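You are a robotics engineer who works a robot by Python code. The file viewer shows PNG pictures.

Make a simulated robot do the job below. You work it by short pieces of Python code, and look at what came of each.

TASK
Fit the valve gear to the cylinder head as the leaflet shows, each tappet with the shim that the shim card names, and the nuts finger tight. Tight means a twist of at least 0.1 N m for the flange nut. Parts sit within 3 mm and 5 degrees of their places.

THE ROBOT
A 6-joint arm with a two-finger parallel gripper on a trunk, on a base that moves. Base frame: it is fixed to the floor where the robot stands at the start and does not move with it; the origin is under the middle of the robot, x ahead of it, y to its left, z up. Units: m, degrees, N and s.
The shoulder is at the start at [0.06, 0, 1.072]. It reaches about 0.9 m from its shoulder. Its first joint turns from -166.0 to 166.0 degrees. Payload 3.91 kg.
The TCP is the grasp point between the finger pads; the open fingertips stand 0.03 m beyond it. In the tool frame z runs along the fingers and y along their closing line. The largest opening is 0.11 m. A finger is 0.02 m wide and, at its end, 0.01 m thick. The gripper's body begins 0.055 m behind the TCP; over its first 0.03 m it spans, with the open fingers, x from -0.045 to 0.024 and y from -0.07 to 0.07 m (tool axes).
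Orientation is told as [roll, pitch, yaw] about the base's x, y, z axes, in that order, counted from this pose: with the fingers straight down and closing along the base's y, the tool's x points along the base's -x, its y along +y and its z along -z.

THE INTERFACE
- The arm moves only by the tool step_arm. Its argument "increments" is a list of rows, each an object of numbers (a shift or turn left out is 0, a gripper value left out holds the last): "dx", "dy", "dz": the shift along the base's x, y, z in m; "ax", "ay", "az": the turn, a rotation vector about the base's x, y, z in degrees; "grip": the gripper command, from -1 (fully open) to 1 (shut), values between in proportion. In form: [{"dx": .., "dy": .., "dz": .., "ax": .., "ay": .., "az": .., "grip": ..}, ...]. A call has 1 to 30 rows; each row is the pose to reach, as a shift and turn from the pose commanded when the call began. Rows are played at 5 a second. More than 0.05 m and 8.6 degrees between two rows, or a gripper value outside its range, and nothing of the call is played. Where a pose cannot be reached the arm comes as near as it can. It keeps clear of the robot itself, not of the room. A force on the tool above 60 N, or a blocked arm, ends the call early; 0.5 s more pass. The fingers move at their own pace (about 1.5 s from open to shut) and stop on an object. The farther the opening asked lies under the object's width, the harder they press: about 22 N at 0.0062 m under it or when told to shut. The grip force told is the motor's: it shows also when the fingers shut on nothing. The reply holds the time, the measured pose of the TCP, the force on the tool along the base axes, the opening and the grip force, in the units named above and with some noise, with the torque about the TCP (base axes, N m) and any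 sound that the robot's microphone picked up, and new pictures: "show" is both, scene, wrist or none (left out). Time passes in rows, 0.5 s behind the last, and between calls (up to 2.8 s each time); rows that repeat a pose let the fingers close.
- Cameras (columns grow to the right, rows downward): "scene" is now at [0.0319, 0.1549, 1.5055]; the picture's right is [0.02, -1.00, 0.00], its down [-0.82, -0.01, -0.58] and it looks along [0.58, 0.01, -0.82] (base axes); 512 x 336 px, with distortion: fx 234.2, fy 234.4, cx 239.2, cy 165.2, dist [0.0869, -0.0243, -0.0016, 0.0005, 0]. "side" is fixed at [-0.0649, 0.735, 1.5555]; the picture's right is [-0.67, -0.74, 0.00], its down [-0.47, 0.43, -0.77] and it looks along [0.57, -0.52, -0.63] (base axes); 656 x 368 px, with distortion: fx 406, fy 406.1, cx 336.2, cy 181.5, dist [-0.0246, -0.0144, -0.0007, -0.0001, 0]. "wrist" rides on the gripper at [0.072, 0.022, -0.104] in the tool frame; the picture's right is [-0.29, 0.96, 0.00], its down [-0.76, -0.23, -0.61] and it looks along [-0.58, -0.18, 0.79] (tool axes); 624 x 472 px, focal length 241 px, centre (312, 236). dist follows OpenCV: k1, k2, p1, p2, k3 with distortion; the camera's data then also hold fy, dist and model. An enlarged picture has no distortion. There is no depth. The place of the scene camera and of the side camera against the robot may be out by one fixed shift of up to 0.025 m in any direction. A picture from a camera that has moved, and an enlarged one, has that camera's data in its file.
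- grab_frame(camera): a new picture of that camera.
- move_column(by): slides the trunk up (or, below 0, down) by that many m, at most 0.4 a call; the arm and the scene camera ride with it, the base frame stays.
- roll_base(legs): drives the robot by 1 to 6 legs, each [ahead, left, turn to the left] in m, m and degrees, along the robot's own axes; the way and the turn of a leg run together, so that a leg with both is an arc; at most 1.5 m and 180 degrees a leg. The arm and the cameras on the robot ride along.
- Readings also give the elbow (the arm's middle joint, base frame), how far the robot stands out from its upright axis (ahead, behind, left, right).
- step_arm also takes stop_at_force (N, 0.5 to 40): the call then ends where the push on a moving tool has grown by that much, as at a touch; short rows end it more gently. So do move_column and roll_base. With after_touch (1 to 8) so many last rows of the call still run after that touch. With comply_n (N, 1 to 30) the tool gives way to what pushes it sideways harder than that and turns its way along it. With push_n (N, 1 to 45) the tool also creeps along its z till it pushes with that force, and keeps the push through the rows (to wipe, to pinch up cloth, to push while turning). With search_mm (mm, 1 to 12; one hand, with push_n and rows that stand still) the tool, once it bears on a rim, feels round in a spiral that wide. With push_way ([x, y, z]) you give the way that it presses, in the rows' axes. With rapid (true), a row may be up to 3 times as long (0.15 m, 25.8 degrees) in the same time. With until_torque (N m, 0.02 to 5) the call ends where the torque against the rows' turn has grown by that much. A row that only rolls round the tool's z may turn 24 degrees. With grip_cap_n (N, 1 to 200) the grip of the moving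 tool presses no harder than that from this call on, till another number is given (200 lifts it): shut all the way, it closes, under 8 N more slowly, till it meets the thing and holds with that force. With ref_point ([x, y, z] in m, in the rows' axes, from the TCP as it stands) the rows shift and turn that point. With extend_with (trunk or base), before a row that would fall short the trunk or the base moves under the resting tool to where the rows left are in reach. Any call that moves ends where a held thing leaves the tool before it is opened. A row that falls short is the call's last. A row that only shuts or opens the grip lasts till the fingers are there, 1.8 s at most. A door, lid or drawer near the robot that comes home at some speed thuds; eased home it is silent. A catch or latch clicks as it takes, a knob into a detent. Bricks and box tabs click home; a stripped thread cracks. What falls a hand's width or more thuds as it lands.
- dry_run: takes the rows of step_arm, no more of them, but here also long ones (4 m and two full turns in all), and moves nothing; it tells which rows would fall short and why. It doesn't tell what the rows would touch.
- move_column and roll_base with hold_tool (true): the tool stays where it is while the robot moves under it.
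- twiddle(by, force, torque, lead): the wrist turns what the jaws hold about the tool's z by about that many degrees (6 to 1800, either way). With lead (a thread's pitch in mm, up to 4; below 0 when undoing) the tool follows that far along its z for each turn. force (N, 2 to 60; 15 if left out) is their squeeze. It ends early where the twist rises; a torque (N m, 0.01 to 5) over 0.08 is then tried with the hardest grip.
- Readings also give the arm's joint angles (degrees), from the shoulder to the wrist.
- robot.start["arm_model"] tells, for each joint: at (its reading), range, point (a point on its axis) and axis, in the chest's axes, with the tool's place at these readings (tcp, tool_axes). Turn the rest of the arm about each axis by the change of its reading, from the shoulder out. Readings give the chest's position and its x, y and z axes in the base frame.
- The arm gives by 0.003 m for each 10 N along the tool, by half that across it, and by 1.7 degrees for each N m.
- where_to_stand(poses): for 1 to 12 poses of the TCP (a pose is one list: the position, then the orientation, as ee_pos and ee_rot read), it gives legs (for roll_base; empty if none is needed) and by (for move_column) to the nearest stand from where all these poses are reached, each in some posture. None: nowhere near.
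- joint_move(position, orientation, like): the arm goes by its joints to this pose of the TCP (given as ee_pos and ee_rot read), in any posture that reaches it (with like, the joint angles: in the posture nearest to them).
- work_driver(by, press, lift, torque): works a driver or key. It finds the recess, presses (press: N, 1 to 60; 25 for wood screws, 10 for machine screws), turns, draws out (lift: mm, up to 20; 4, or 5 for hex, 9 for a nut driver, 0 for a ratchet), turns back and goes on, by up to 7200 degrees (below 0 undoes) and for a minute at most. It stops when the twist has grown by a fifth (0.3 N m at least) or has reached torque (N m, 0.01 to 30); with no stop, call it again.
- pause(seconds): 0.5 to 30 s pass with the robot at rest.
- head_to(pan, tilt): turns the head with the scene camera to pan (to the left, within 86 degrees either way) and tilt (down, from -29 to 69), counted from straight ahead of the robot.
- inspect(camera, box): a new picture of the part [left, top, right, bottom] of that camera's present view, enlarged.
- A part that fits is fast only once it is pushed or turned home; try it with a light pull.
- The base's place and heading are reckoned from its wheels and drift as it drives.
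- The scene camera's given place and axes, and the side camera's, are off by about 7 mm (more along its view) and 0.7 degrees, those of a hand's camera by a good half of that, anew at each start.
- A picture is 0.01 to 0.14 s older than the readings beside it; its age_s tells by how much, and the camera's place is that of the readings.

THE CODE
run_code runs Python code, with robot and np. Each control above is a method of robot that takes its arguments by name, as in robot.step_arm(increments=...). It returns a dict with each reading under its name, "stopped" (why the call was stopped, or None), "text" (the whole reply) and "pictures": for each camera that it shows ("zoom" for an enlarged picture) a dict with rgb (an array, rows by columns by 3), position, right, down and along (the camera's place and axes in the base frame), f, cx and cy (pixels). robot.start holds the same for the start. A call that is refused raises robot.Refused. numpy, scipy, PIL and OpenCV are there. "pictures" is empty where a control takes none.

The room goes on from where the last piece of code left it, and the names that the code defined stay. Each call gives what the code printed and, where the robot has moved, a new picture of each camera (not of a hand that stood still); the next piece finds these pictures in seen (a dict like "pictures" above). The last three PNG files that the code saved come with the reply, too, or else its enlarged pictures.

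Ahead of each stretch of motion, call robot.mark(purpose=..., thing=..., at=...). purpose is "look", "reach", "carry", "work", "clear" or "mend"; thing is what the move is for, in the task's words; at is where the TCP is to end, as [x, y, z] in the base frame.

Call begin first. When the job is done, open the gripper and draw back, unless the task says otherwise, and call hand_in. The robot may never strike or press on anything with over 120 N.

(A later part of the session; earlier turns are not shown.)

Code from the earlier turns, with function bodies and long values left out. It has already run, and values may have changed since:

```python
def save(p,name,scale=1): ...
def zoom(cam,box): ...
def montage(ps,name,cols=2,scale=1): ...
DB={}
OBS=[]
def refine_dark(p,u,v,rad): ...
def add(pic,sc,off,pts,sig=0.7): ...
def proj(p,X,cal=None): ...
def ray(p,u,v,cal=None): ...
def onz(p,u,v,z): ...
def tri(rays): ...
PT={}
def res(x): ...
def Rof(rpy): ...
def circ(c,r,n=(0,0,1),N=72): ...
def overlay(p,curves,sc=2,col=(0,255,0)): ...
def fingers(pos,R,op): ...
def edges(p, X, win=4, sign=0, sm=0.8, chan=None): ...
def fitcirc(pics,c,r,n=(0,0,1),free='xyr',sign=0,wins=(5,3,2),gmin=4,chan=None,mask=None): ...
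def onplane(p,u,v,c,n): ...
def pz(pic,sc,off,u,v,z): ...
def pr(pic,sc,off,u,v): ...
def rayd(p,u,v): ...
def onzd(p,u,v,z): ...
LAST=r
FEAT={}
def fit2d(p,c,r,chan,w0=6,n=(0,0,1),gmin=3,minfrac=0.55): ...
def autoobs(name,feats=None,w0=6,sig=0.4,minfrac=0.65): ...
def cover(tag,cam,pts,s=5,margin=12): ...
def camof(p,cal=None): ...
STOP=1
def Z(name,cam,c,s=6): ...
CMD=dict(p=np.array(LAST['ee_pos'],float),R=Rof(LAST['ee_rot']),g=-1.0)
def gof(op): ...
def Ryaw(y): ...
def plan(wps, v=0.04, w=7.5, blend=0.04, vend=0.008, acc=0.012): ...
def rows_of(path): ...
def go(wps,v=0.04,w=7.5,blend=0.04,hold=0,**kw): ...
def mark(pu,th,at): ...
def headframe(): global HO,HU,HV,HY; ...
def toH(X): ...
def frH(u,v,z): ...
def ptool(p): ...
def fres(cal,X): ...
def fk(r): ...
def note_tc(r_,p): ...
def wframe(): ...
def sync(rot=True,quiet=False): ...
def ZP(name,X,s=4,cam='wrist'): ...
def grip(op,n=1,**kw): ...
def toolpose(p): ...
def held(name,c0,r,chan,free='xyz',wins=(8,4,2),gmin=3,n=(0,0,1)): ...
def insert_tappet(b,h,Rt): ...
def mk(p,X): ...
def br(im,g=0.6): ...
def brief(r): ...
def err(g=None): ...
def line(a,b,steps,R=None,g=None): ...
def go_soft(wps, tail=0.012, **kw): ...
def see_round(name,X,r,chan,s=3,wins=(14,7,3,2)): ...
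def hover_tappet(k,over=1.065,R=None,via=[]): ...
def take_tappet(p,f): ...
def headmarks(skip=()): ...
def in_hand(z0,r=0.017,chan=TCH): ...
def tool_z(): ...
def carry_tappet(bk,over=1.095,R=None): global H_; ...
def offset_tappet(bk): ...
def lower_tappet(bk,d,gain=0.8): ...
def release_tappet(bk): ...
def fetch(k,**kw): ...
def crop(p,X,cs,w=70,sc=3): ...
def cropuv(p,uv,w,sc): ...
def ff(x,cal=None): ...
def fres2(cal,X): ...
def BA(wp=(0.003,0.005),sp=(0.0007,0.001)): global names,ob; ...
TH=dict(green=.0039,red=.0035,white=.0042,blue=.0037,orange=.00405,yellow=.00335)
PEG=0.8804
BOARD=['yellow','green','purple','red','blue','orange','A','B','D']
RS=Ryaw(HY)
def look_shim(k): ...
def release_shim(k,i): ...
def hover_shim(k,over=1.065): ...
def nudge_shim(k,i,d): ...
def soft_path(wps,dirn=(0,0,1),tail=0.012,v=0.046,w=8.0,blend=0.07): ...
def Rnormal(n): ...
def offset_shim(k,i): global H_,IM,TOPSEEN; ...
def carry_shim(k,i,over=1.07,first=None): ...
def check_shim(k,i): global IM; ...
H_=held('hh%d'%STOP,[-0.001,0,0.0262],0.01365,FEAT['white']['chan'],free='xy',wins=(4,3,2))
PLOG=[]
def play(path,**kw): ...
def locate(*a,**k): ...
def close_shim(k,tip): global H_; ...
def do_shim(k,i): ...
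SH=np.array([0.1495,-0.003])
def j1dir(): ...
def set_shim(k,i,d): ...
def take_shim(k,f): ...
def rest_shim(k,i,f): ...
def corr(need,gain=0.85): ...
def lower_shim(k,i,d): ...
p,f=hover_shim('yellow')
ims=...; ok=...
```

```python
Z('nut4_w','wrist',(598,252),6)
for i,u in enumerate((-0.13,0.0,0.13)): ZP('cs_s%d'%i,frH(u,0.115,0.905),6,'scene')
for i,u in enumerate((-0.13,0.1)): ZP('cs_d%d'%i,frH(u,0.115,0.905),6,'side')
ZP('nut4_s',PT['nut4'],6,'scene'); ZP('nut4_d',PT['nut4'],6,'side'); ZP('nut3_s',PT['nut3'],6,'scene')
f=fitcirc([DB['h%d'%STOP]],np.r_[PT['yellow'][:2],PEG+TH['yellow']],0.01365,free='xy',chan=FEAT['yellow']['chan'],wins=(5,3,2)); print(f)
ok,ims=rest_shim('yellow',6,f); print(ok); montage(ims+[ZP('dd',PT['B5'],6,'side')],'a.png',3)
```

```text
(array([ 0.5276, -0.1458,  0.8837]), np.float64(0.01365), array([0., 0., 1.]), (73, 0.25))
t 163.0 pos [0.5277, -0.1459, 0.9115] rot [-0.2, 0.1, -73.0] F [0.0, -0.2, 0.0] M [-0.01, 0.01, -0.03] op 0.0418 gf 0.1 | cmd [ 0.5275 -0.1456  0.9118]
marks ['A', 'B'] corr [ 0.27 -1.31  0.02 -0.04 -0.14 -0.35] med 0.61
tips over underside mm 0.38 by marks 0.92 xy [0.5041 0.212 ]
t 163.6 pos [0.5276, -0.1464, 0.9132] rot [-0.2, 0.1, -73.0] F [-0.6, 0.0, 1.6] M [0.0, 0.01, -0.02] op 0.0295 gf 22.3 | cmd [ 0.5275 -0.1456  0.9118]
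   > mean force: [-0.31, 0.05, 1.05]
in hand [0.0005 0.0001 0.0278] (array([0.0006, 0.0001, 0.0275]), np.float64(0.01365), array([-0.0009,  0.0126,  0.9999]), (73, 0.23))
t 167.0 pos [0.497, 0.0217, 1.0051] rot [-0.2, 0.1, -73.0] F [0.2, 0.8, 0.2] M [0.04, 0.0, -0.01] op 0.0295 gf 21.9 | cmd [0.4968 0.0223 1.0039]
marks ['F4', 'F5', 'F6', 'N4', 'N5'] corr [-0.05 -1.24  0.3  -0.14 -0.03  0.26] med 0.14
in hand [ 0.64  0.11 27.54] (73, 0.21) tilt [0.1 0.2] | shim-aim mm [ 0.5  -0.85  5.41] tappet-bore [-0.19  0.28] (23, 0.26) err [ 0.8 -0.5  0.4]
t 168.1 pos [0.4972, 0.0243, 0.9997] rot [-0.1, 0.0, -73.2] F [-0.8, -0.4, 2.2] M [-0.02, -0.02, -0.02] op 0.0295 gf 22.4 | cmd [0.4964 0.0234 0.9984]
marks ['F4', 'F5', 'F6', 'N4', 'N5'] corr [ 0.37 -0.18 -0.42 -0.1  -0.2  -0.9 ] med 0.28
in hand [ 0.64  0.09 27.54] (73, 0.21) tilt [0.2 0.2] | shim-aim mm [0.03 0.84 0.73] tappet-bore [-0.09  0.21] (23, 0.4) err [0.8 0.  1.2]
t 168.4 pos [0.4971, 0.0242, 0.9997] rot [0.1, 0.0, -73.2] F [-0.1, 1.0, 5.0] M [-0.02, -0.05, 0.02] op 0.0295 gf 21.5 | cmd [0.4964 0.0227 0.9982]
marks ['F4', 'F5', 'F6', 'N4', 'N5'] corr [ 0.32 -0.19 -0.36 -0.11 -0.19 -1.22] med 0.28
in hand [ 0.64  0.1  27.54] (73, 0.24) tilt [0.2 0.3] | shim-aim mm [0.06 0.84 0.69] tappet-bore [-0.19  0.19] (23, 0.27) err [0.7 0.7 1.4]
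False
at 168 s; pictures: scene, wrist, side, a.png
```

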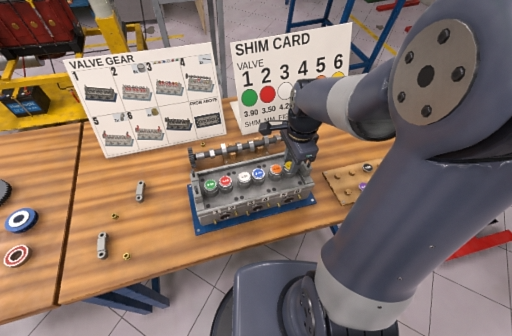

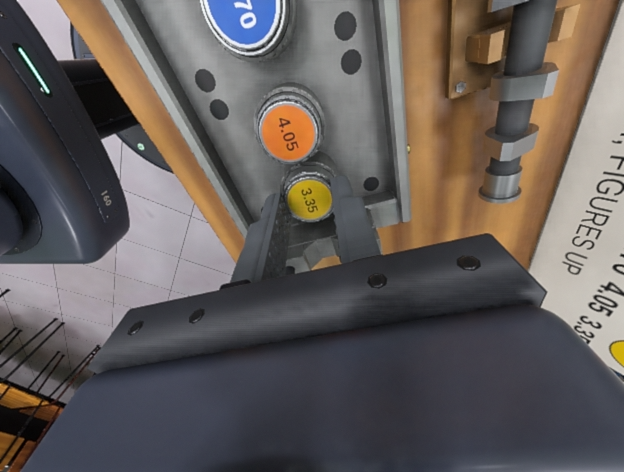

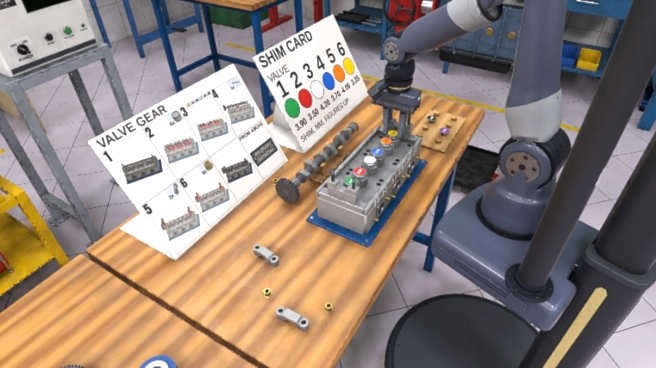

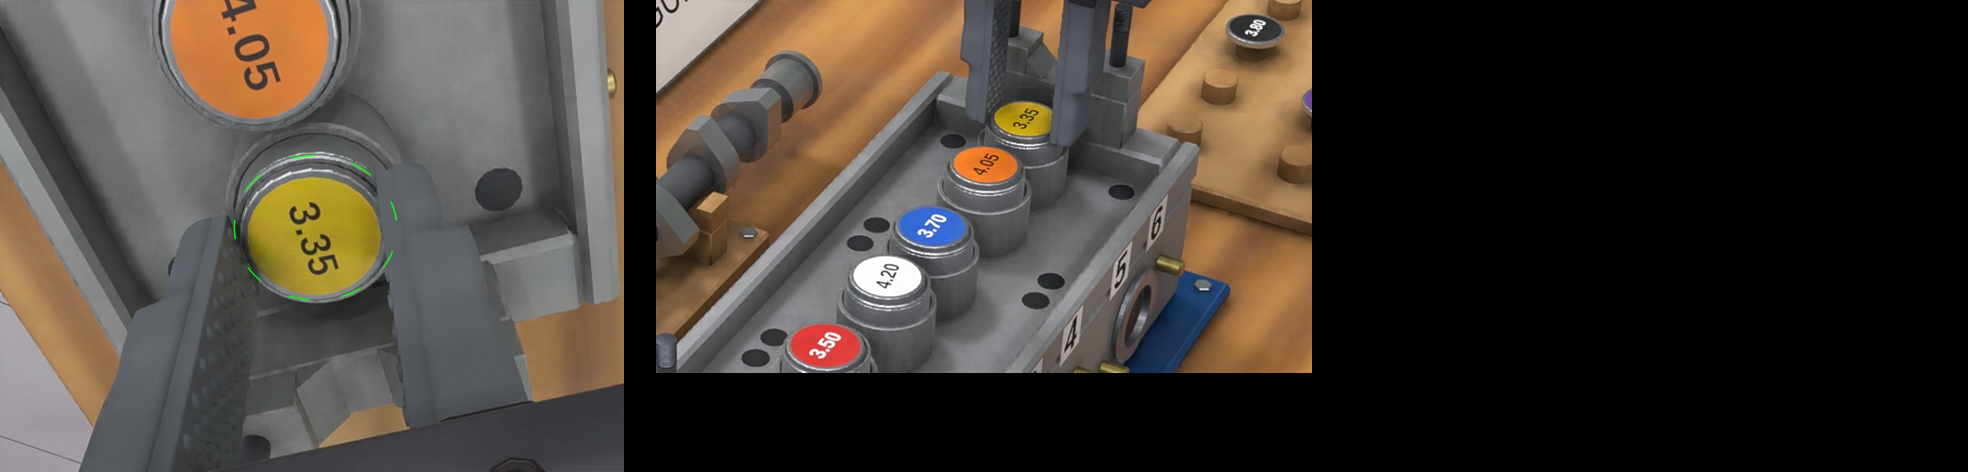

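```python
play(line(CMD['p'],CMD['p']+[0,-0.0002,0.0013],[1])); d=offset_shim('yellow',6)
if np.linalg.norm(d[:2])<0.00065: release_shim('yellow',6)
montage([br(IM,.8),ZP('dd',PT['B5'],6,'side')],'a.png',2,1.2)
```

```text
t 168.8 pos [0.4967, 0.0238, 0.9998] rot [0.0, 0.0, -73.2] F [0.2, 0.5, 1.5] M [0.03, -0.06, 0.01] op 0.0295 gf 22.8 | cmd [0.4964 0.0225 0.9995]
marks ['F4', 'F5', 'F6', 'N4', 'N5'] corr [ 0.41 -1.47 -1.3  -0.13 -0.18 -0.43] med 0.21
in hand [ 0.64  0.1  27.54] (73, 0.24) tilt [0.  0.2] | shim-aim mm [-0.33  0.54  0.75] tappet-bore [-0.23  0.25] (24, 0.26) err [0.4 0.7 0.1]
t 169.3 pos [0.4956, 0.0228, 0.9999] rot [0.0, 0.0, -73.2] F [0.1, 0.1, 0.1] M [0.03, 0.0, -0.01] op 0.0417 gf 0.0 | cmd [0.4964 0.0225 0.9995]
   > mean force: [0.01, -0.22, 1.08]
marks ['F4', 'F5', 'F6', 'N4', 'N5'] corr [ 0.93 -0.26 -0.35 -0.1  -0.21 -0.32] med 0.23
yellow on 6 offset mm [-0.19  0.36] underside-rim -0.47 tilt [0.  0.1] (73, 0.24)
at 169 s; pictures: scene, wrist, side, a.png
```

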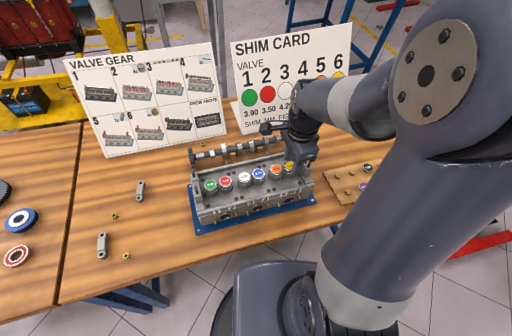

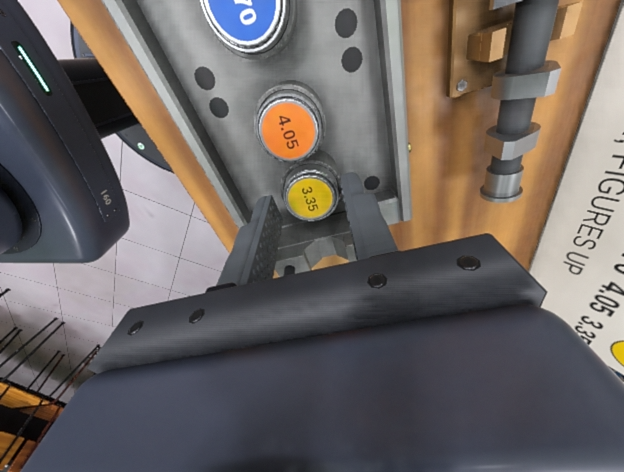

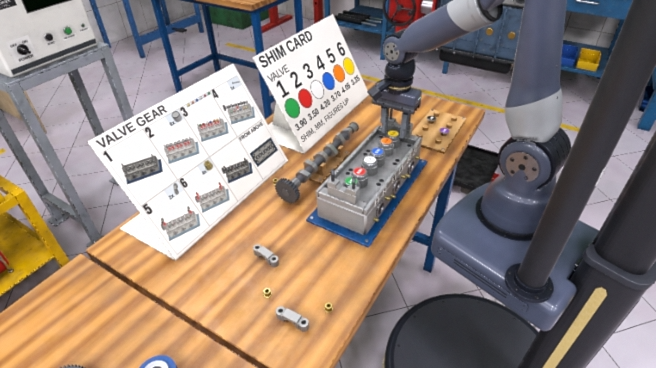

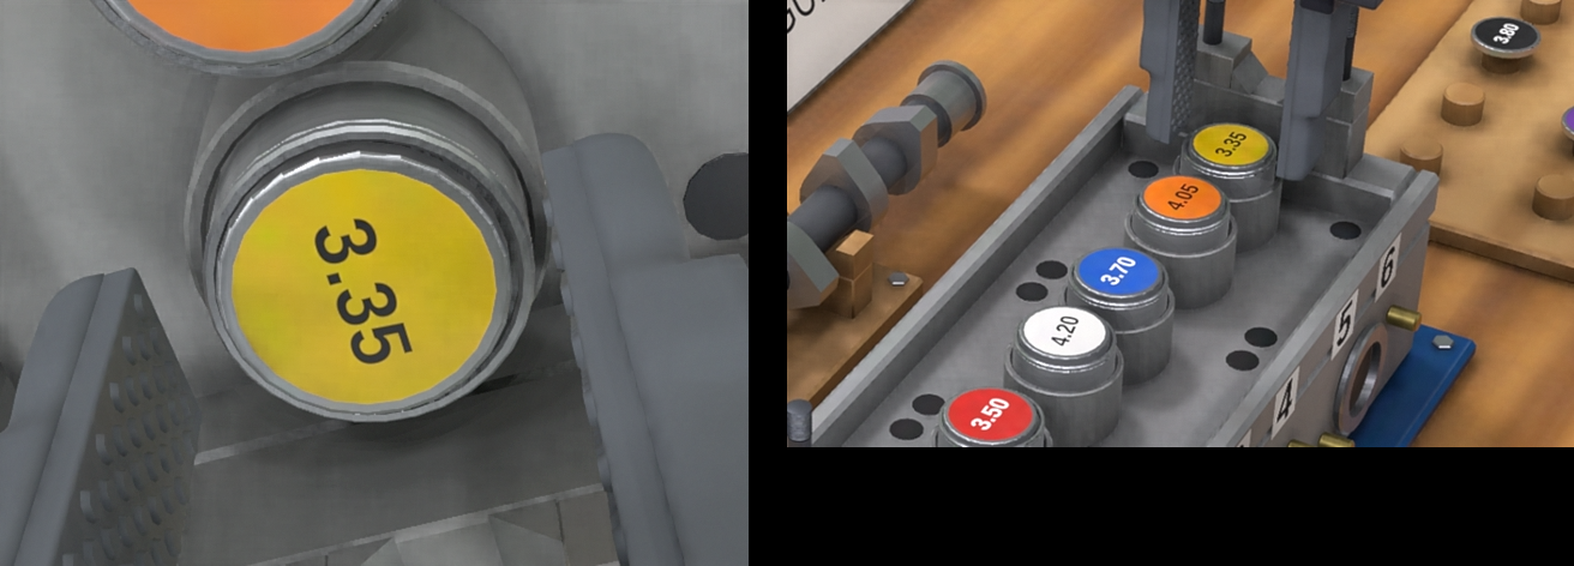

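```python
Z('cam_e','wrist',(505,165),4)
montage([DB[k] for k in ('cs_s0','cs_s2')],'a.png',2,1.9)
montage([br(DB[k]['rgb'],.8) for k in ('cam_g','cam_e','tw_l','tw_r')],'b.png',2,1.5)
montage([DB[k] for k in ('cs_d0','cs_d1')],'c.png',2,1.5)
```

```text
at 169 s; pictures: a.png, b.png, c.png
```

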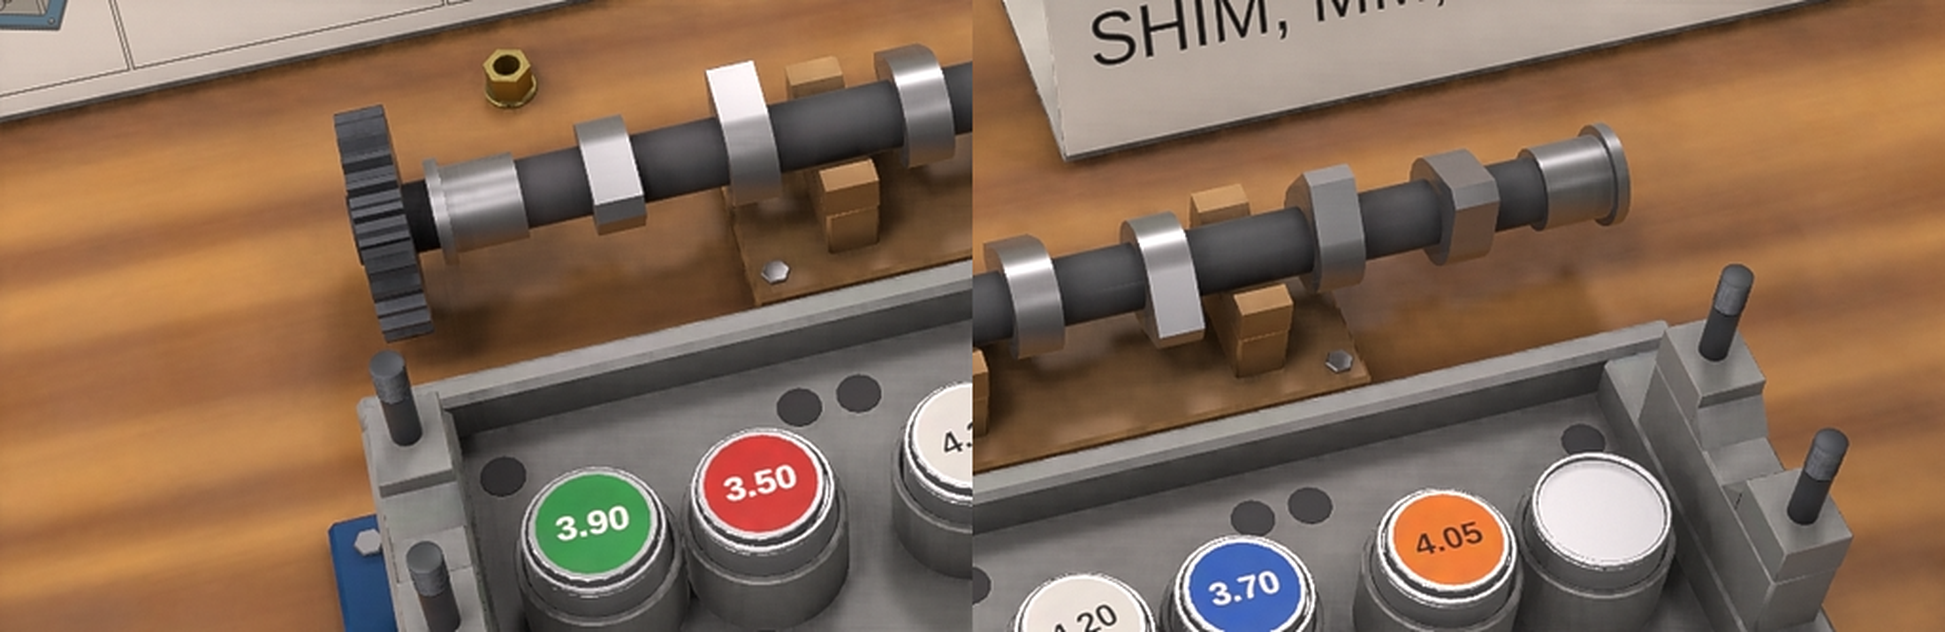

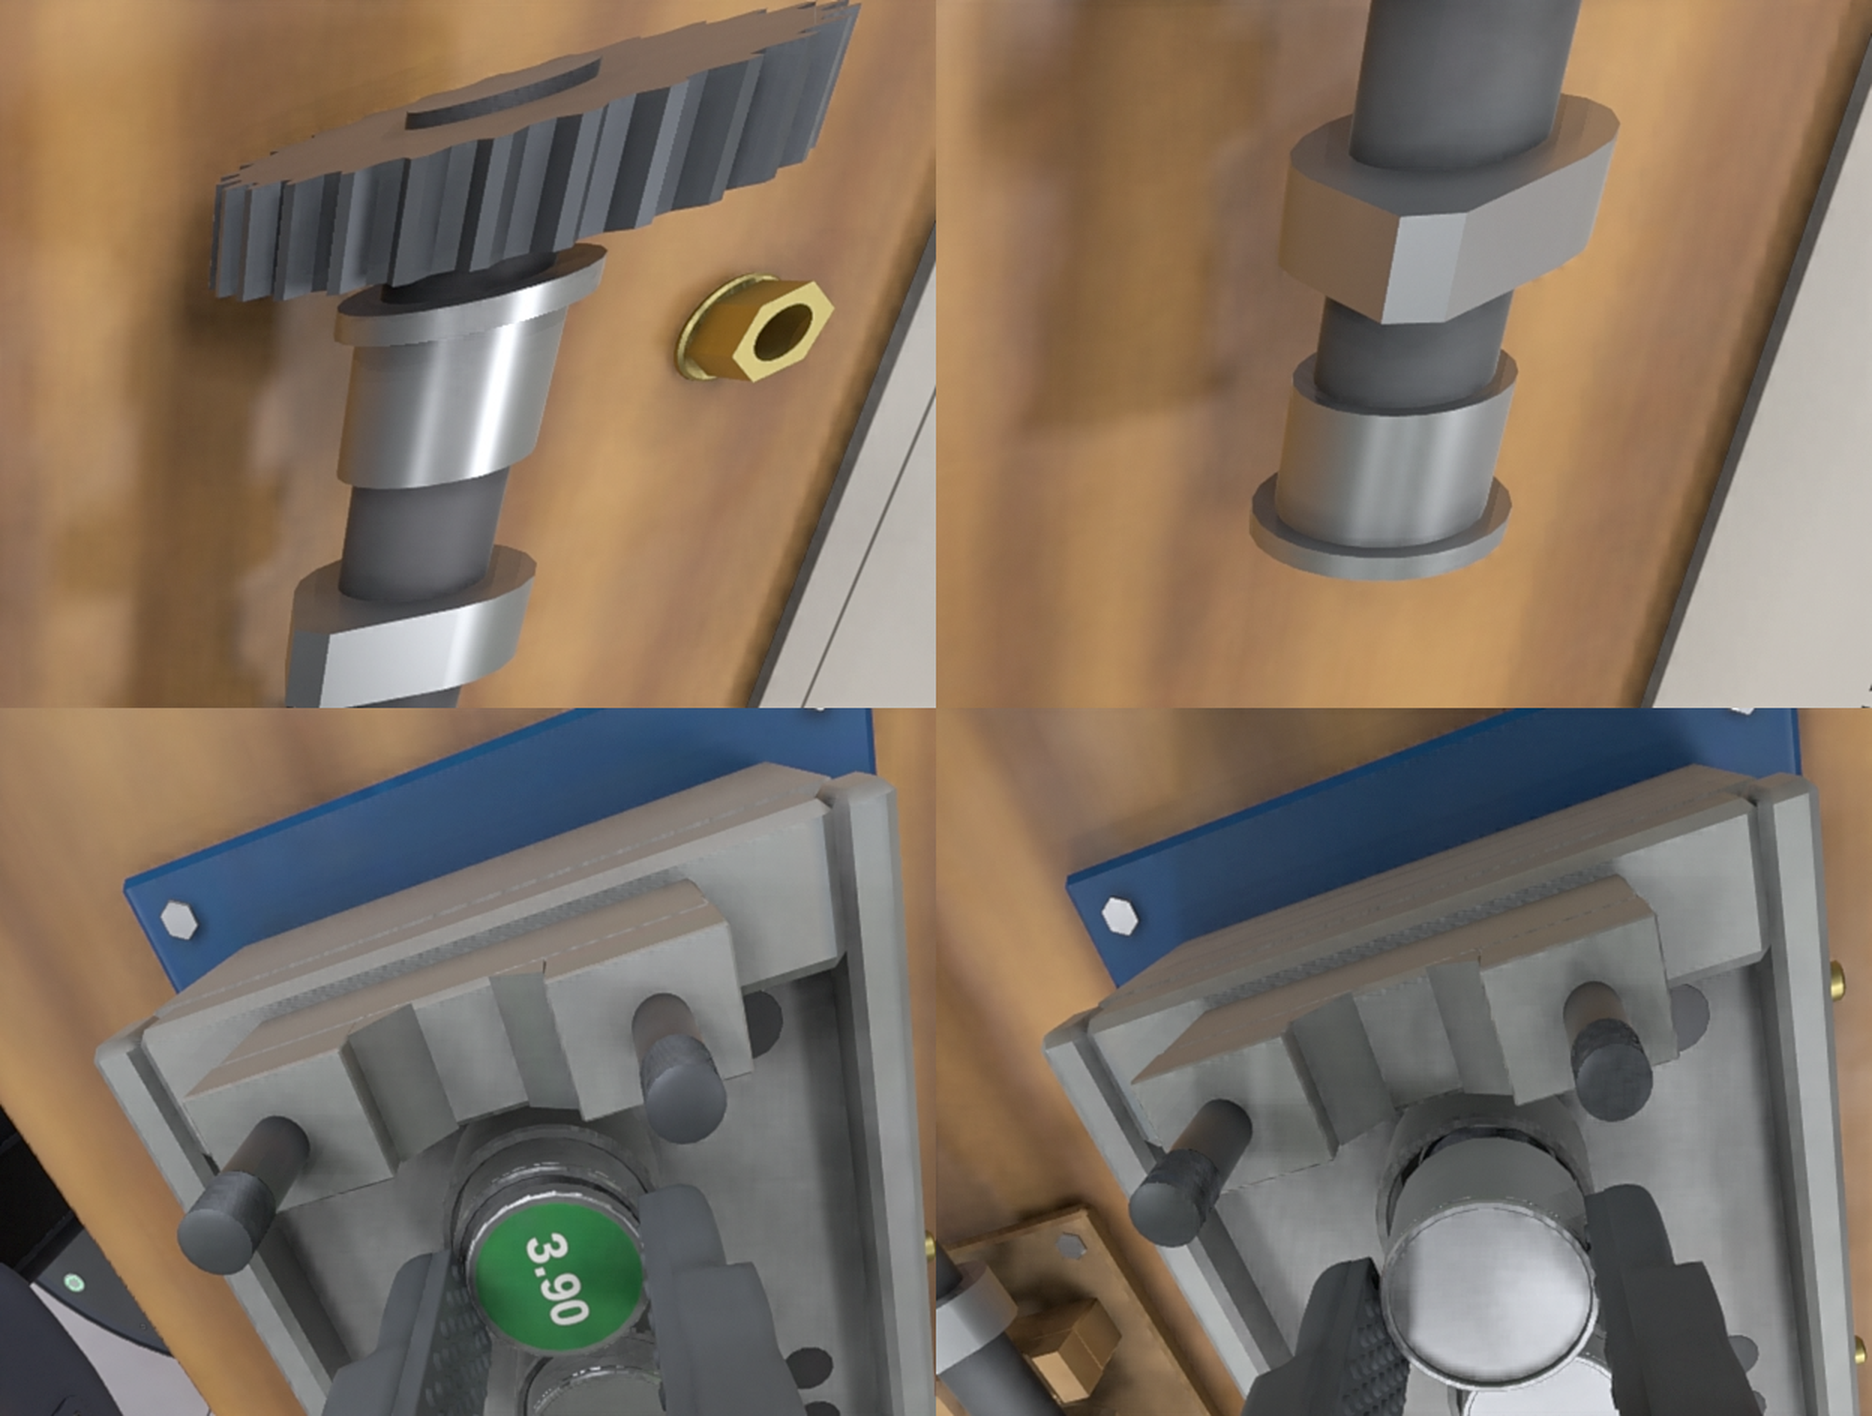

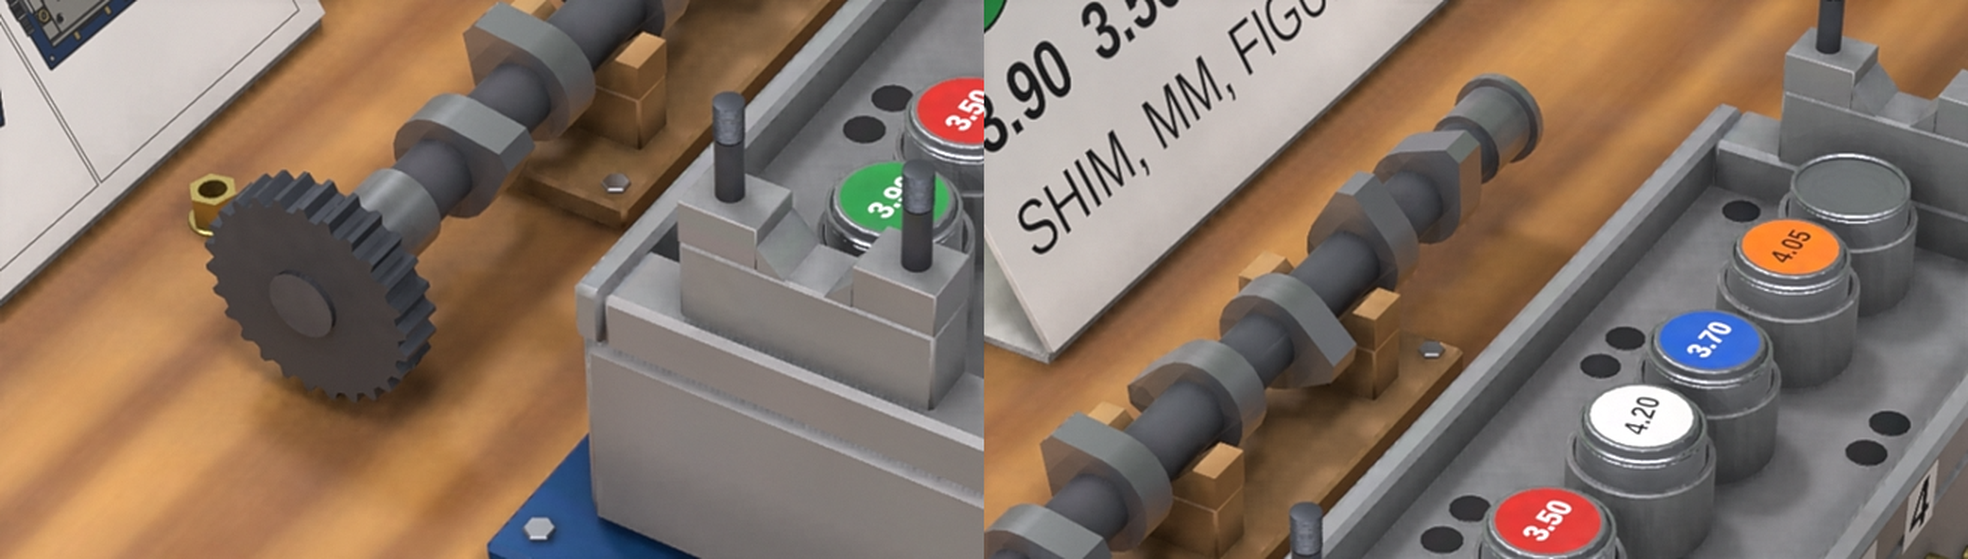

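```python
o=(0,708)
for nm,a,b in (('outer far',(727,923),(679,203)),('outer near',(187,1097),(934,296)),('far blk outer in',(546,975),(757,235)),('far blk inner in',(583,1120),(791,196)),('near blk outer in',(342,1048),(853,263)),('floor',(412,1003),(817,295)),('floor2',(490,973),(779,278))):
    print(nm,toH(tri([pr('tw_l',1.5,o,*a),pr('cs_d0',1.5,(0,0),*b)])))
ZT=0.9885
for nm,a in (('R outer near',(1655,915)),('R inner near',(1677,1056)),('R inner',(1517,1104)),('R outer far',(1132,1083)),('R in far',(1333,1157))): print(nm,toH(pz('tw_r',1.5,(936,708),*a,ZT)))
E0=tri([pr('cs_d0',1.5,(0,0),301,304),pr('cam_g',1.5,(0,0),503,88)]); print('gear end',toH(E0))
E1=tri([pr('cs_d1',1.5,(984,0),1497,118),pr('cam_e',1.5,(936,0),1380,508),pr('cs_s2',1.9,(972.8,0),1601,175)]); print('collar',toH(E1))
def camcurves(c,a):
    prof=[(-0.1895,.011),(-.1875,.035),(-.1755,.035),(-.167,.0155),(-.164,.0155),(-.164,.013),(-.140,.013),(.140,.013),(.164,.013),(.164,.0155),(.167,.0155)]
    prof+=[(u+s,.0165) for u in (-.1145,-.0735,-.0205,.0205,.0735,.1145) for s in (-.006,.006)]
    return [circ(c+a*u,r,a) for u,r in prof]
ax=(E1-E0)/np.linalg.norm(E1-E0); print(np.degrees(np.arctan2(ax[1],ax[0])),ax[2],np.linalg.norm(E1-E0))
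CC=E1-ax*0.164
montage([overlay(DB[k],camcurves(CC,ax),1.5) for k in ('cam_g','cam_e','cs_s0','cs_s2')],'a.png',2)
```

```text
outer far [-0.1603  0.0358  0.9866]
outer near [-0.1605 -0.0352  0.9872]
far blk outer in [-0.1607  0.0136  0.9858]
far blk inner in [-0.1429  0.0136  0.9857]
near blk outer in [-0.1605 -0.013   0.988 ]
floor [-0.1613 -0.0047  0.9754]
floor2 [-0.1616  0.0063  0.9761]
R outer near [ 0.161  -0.0357  0.9885]
R inner near [ 0.144  -0.0355  0.9885]
R inner [ 0.1439 -0.0137  0.9885]
R outer far [0.1611 0.0349 0.9885]
R in far [0.144  0.0132 0.9885]
gear end [-0.1593  0.1597  0.8993]
collar [0.1941 0.1597 0.8993]
-73.21527977458749 -0.00013922433153956186 0.3533661538549126
at 169 s; pictures: a.png
```

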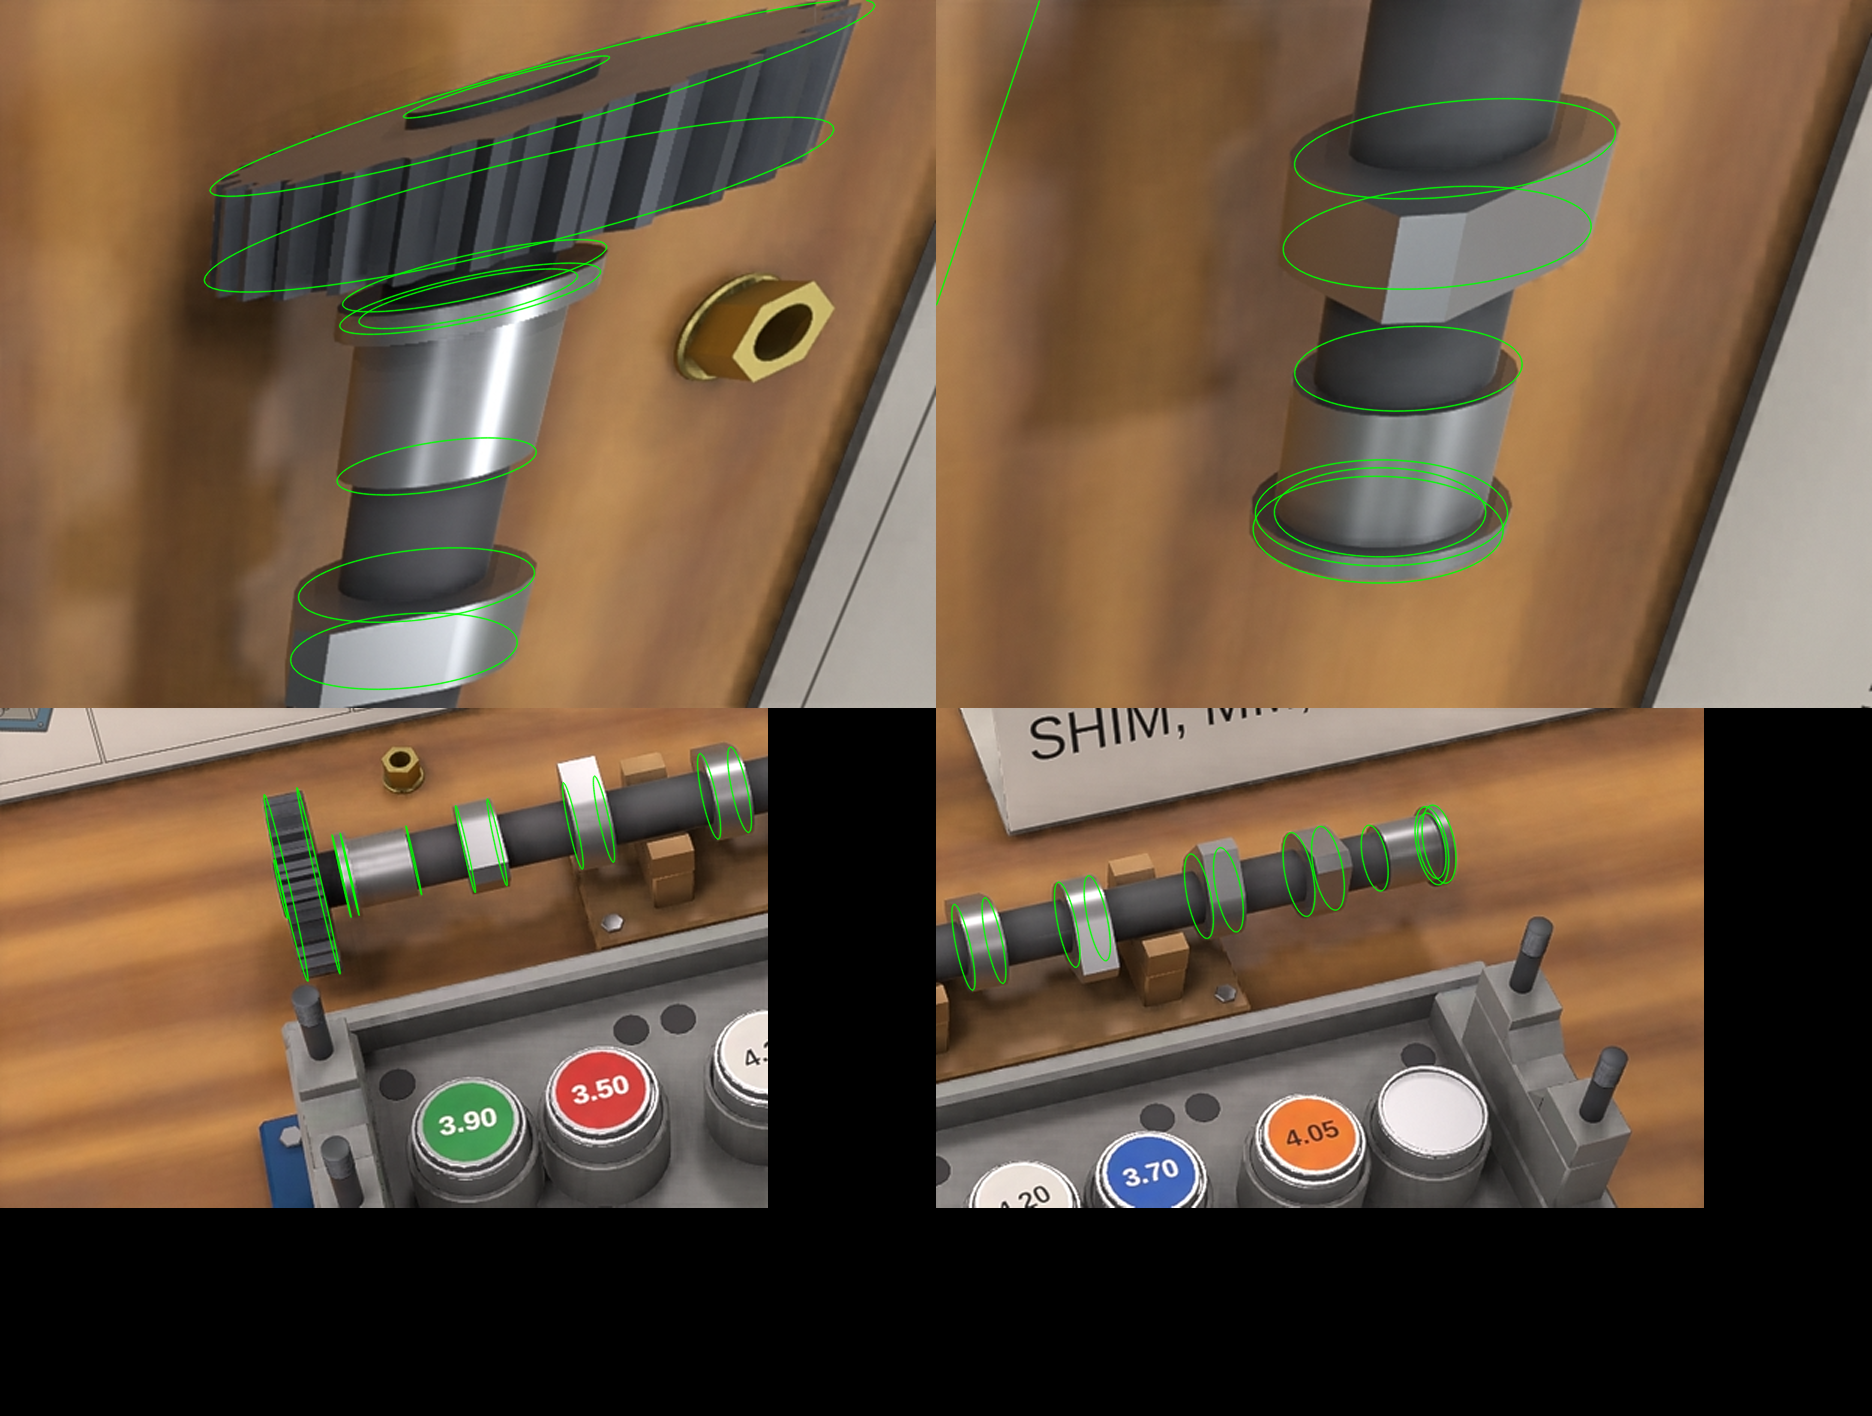

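```python
montage([overlay(DB[k],[],1.5) for k in ('cam_m','cam_r2','cs_s1','cs_d0')],'a.png',2)
print('near cheek',[toH(tri([pr('cs_s0',1.9,(0,0),*a),pr('cs_d0',1.5,(0,0),*b)]))-[0.0301,0.1597,0.8993] for a,b in (((824,199),(636,68)),((878,192),(666,42)),((870,160),(645,32)))])
for nm,pics,u,r in (('Lcollar in',['cam_g','cs_s0'],-.1625,.016),('Ljournal in',['cam_g','cs_s0'],-.141,.0125),('Rjournal in',['cam_e','cs_s2','cam_r'],.141,.0125),('Rcollar in',['cam_e','cs_s2','cam_r'],.1625,.016)):
    def vis(p,X): 
        C,_=camof(p); n=X-X.mean(0); return ((C-X)*n).sum(1)/np.linalg.norm(C-X,axis=1)/np.linalg.norm(n,axis=1)>0.2
    out=[]
    for pc in pics:
        def sc(u):
            X=circ(CC+ax*u,r,ax); e,nn,g,ok=edges(DB[pc],X,1.0); m=vis(DB[pc],X); return g[m].mean()
        us=u+np.arange(-15,16)*0.0001; out.append(round(us[np.argmax([sc(a) for a in us])],4))
    print(nm,out)
```

```text
near cheek [array([-0.0561, -0.0258,  0.0015]), array([-0.04  , -0.0265,  0.0006]), array([-0.0398, -0.0177,  0.0024])]
Lcollar in [np.float64(-0.1624), np.float64(-0.1624)]
Ljournal in [np.float64(-0.1407), np.float64(-0.1408)]
Rjournal in [np.float64(0.1413), np.float64(0.1417), np.float64(0.1415)]
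Rcollar in [np.float64(0.1622), np.float64(0.1629), np.float64(0.1623)]
at 169 s; pictures: a.png
```

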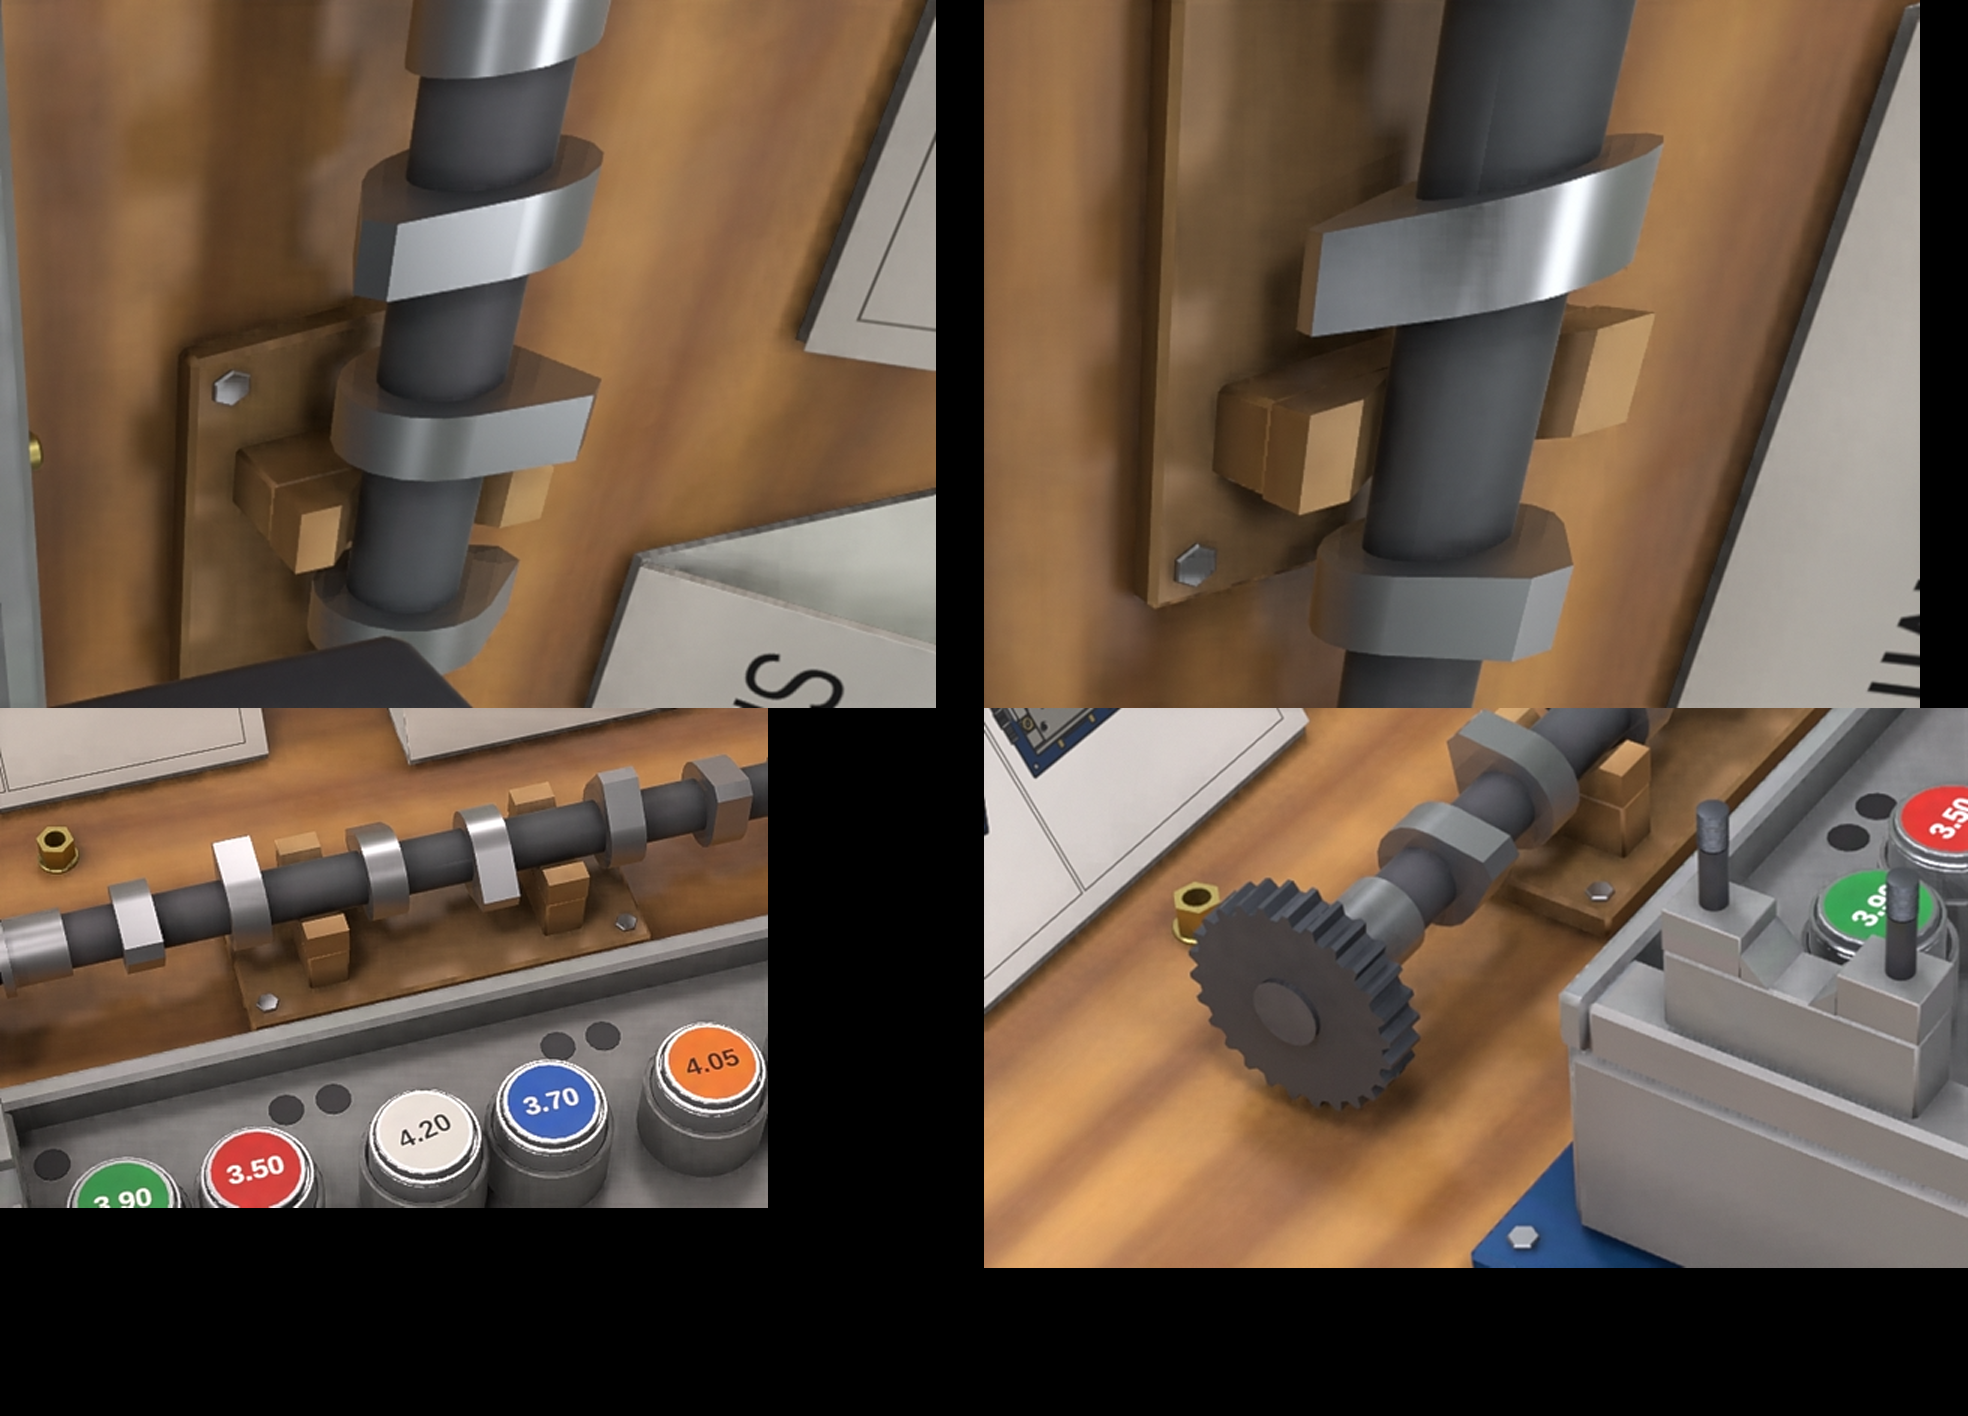

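```python
ax=HU.copy(); CC=frH(0.0301,0.1597,0.8993)
def camcurves(c,a,lobes=True):
    prof=[(-0.1893,.011),(-.1872,.035),(-.175,.035),(-.1665,.016),(-.1624,.016),(-.1624,.0125),(-.141,.0125),(.1414,.0125),(.1624,.0125),(.1624,.016),(.1665,.016)]
    if lobes: prof+=[(u+s,.017) for u in (-.1145,-.0735,-.0205,.0205,.0735,.1145) for s in (-.006,.006)]
    return [circ(c+a*u,r,a) for u,r in prof]
GU=-0.003
G=CC+ax*GU+[0,0,0.030-0.0115]; c=CMD['p']
mark('clear','yellow shim',[c[0],c[1],1.06]); mark('reach','camshaft',G)
play(soft_path([([c[0],c[1],1.06],),([G[0],G[1],1.06],RS,0.06),(G+[0,0,0.042],)],blend=0.05))
p=ZP('ch',CC+ax*-0.02,2.5); pp,RR=toolpose(p); print(err())
save(dict(rgb=br(overlay(p,camcurves(CC,ax)+fingers(pp,RR,LAST['opening']),2),.8)),'a.png')
```

```text
t 172.5 pos [0.626, 0.1519, 0.9602] rot [-0.2, -0.2, -73.2] F [-0.2, -0.4, 0.2] M [-0.02, 0.02, 0.02] op 0.0598 gf 0.1 | cmd [0.625  0.1531 0.9598]
(array([-0.0004,  0.001 ,  0.0014]), array([-0.2166,  0.235 ,  0.1283]))
at 173 s; pictures: scene, wrist, side, a.png
```

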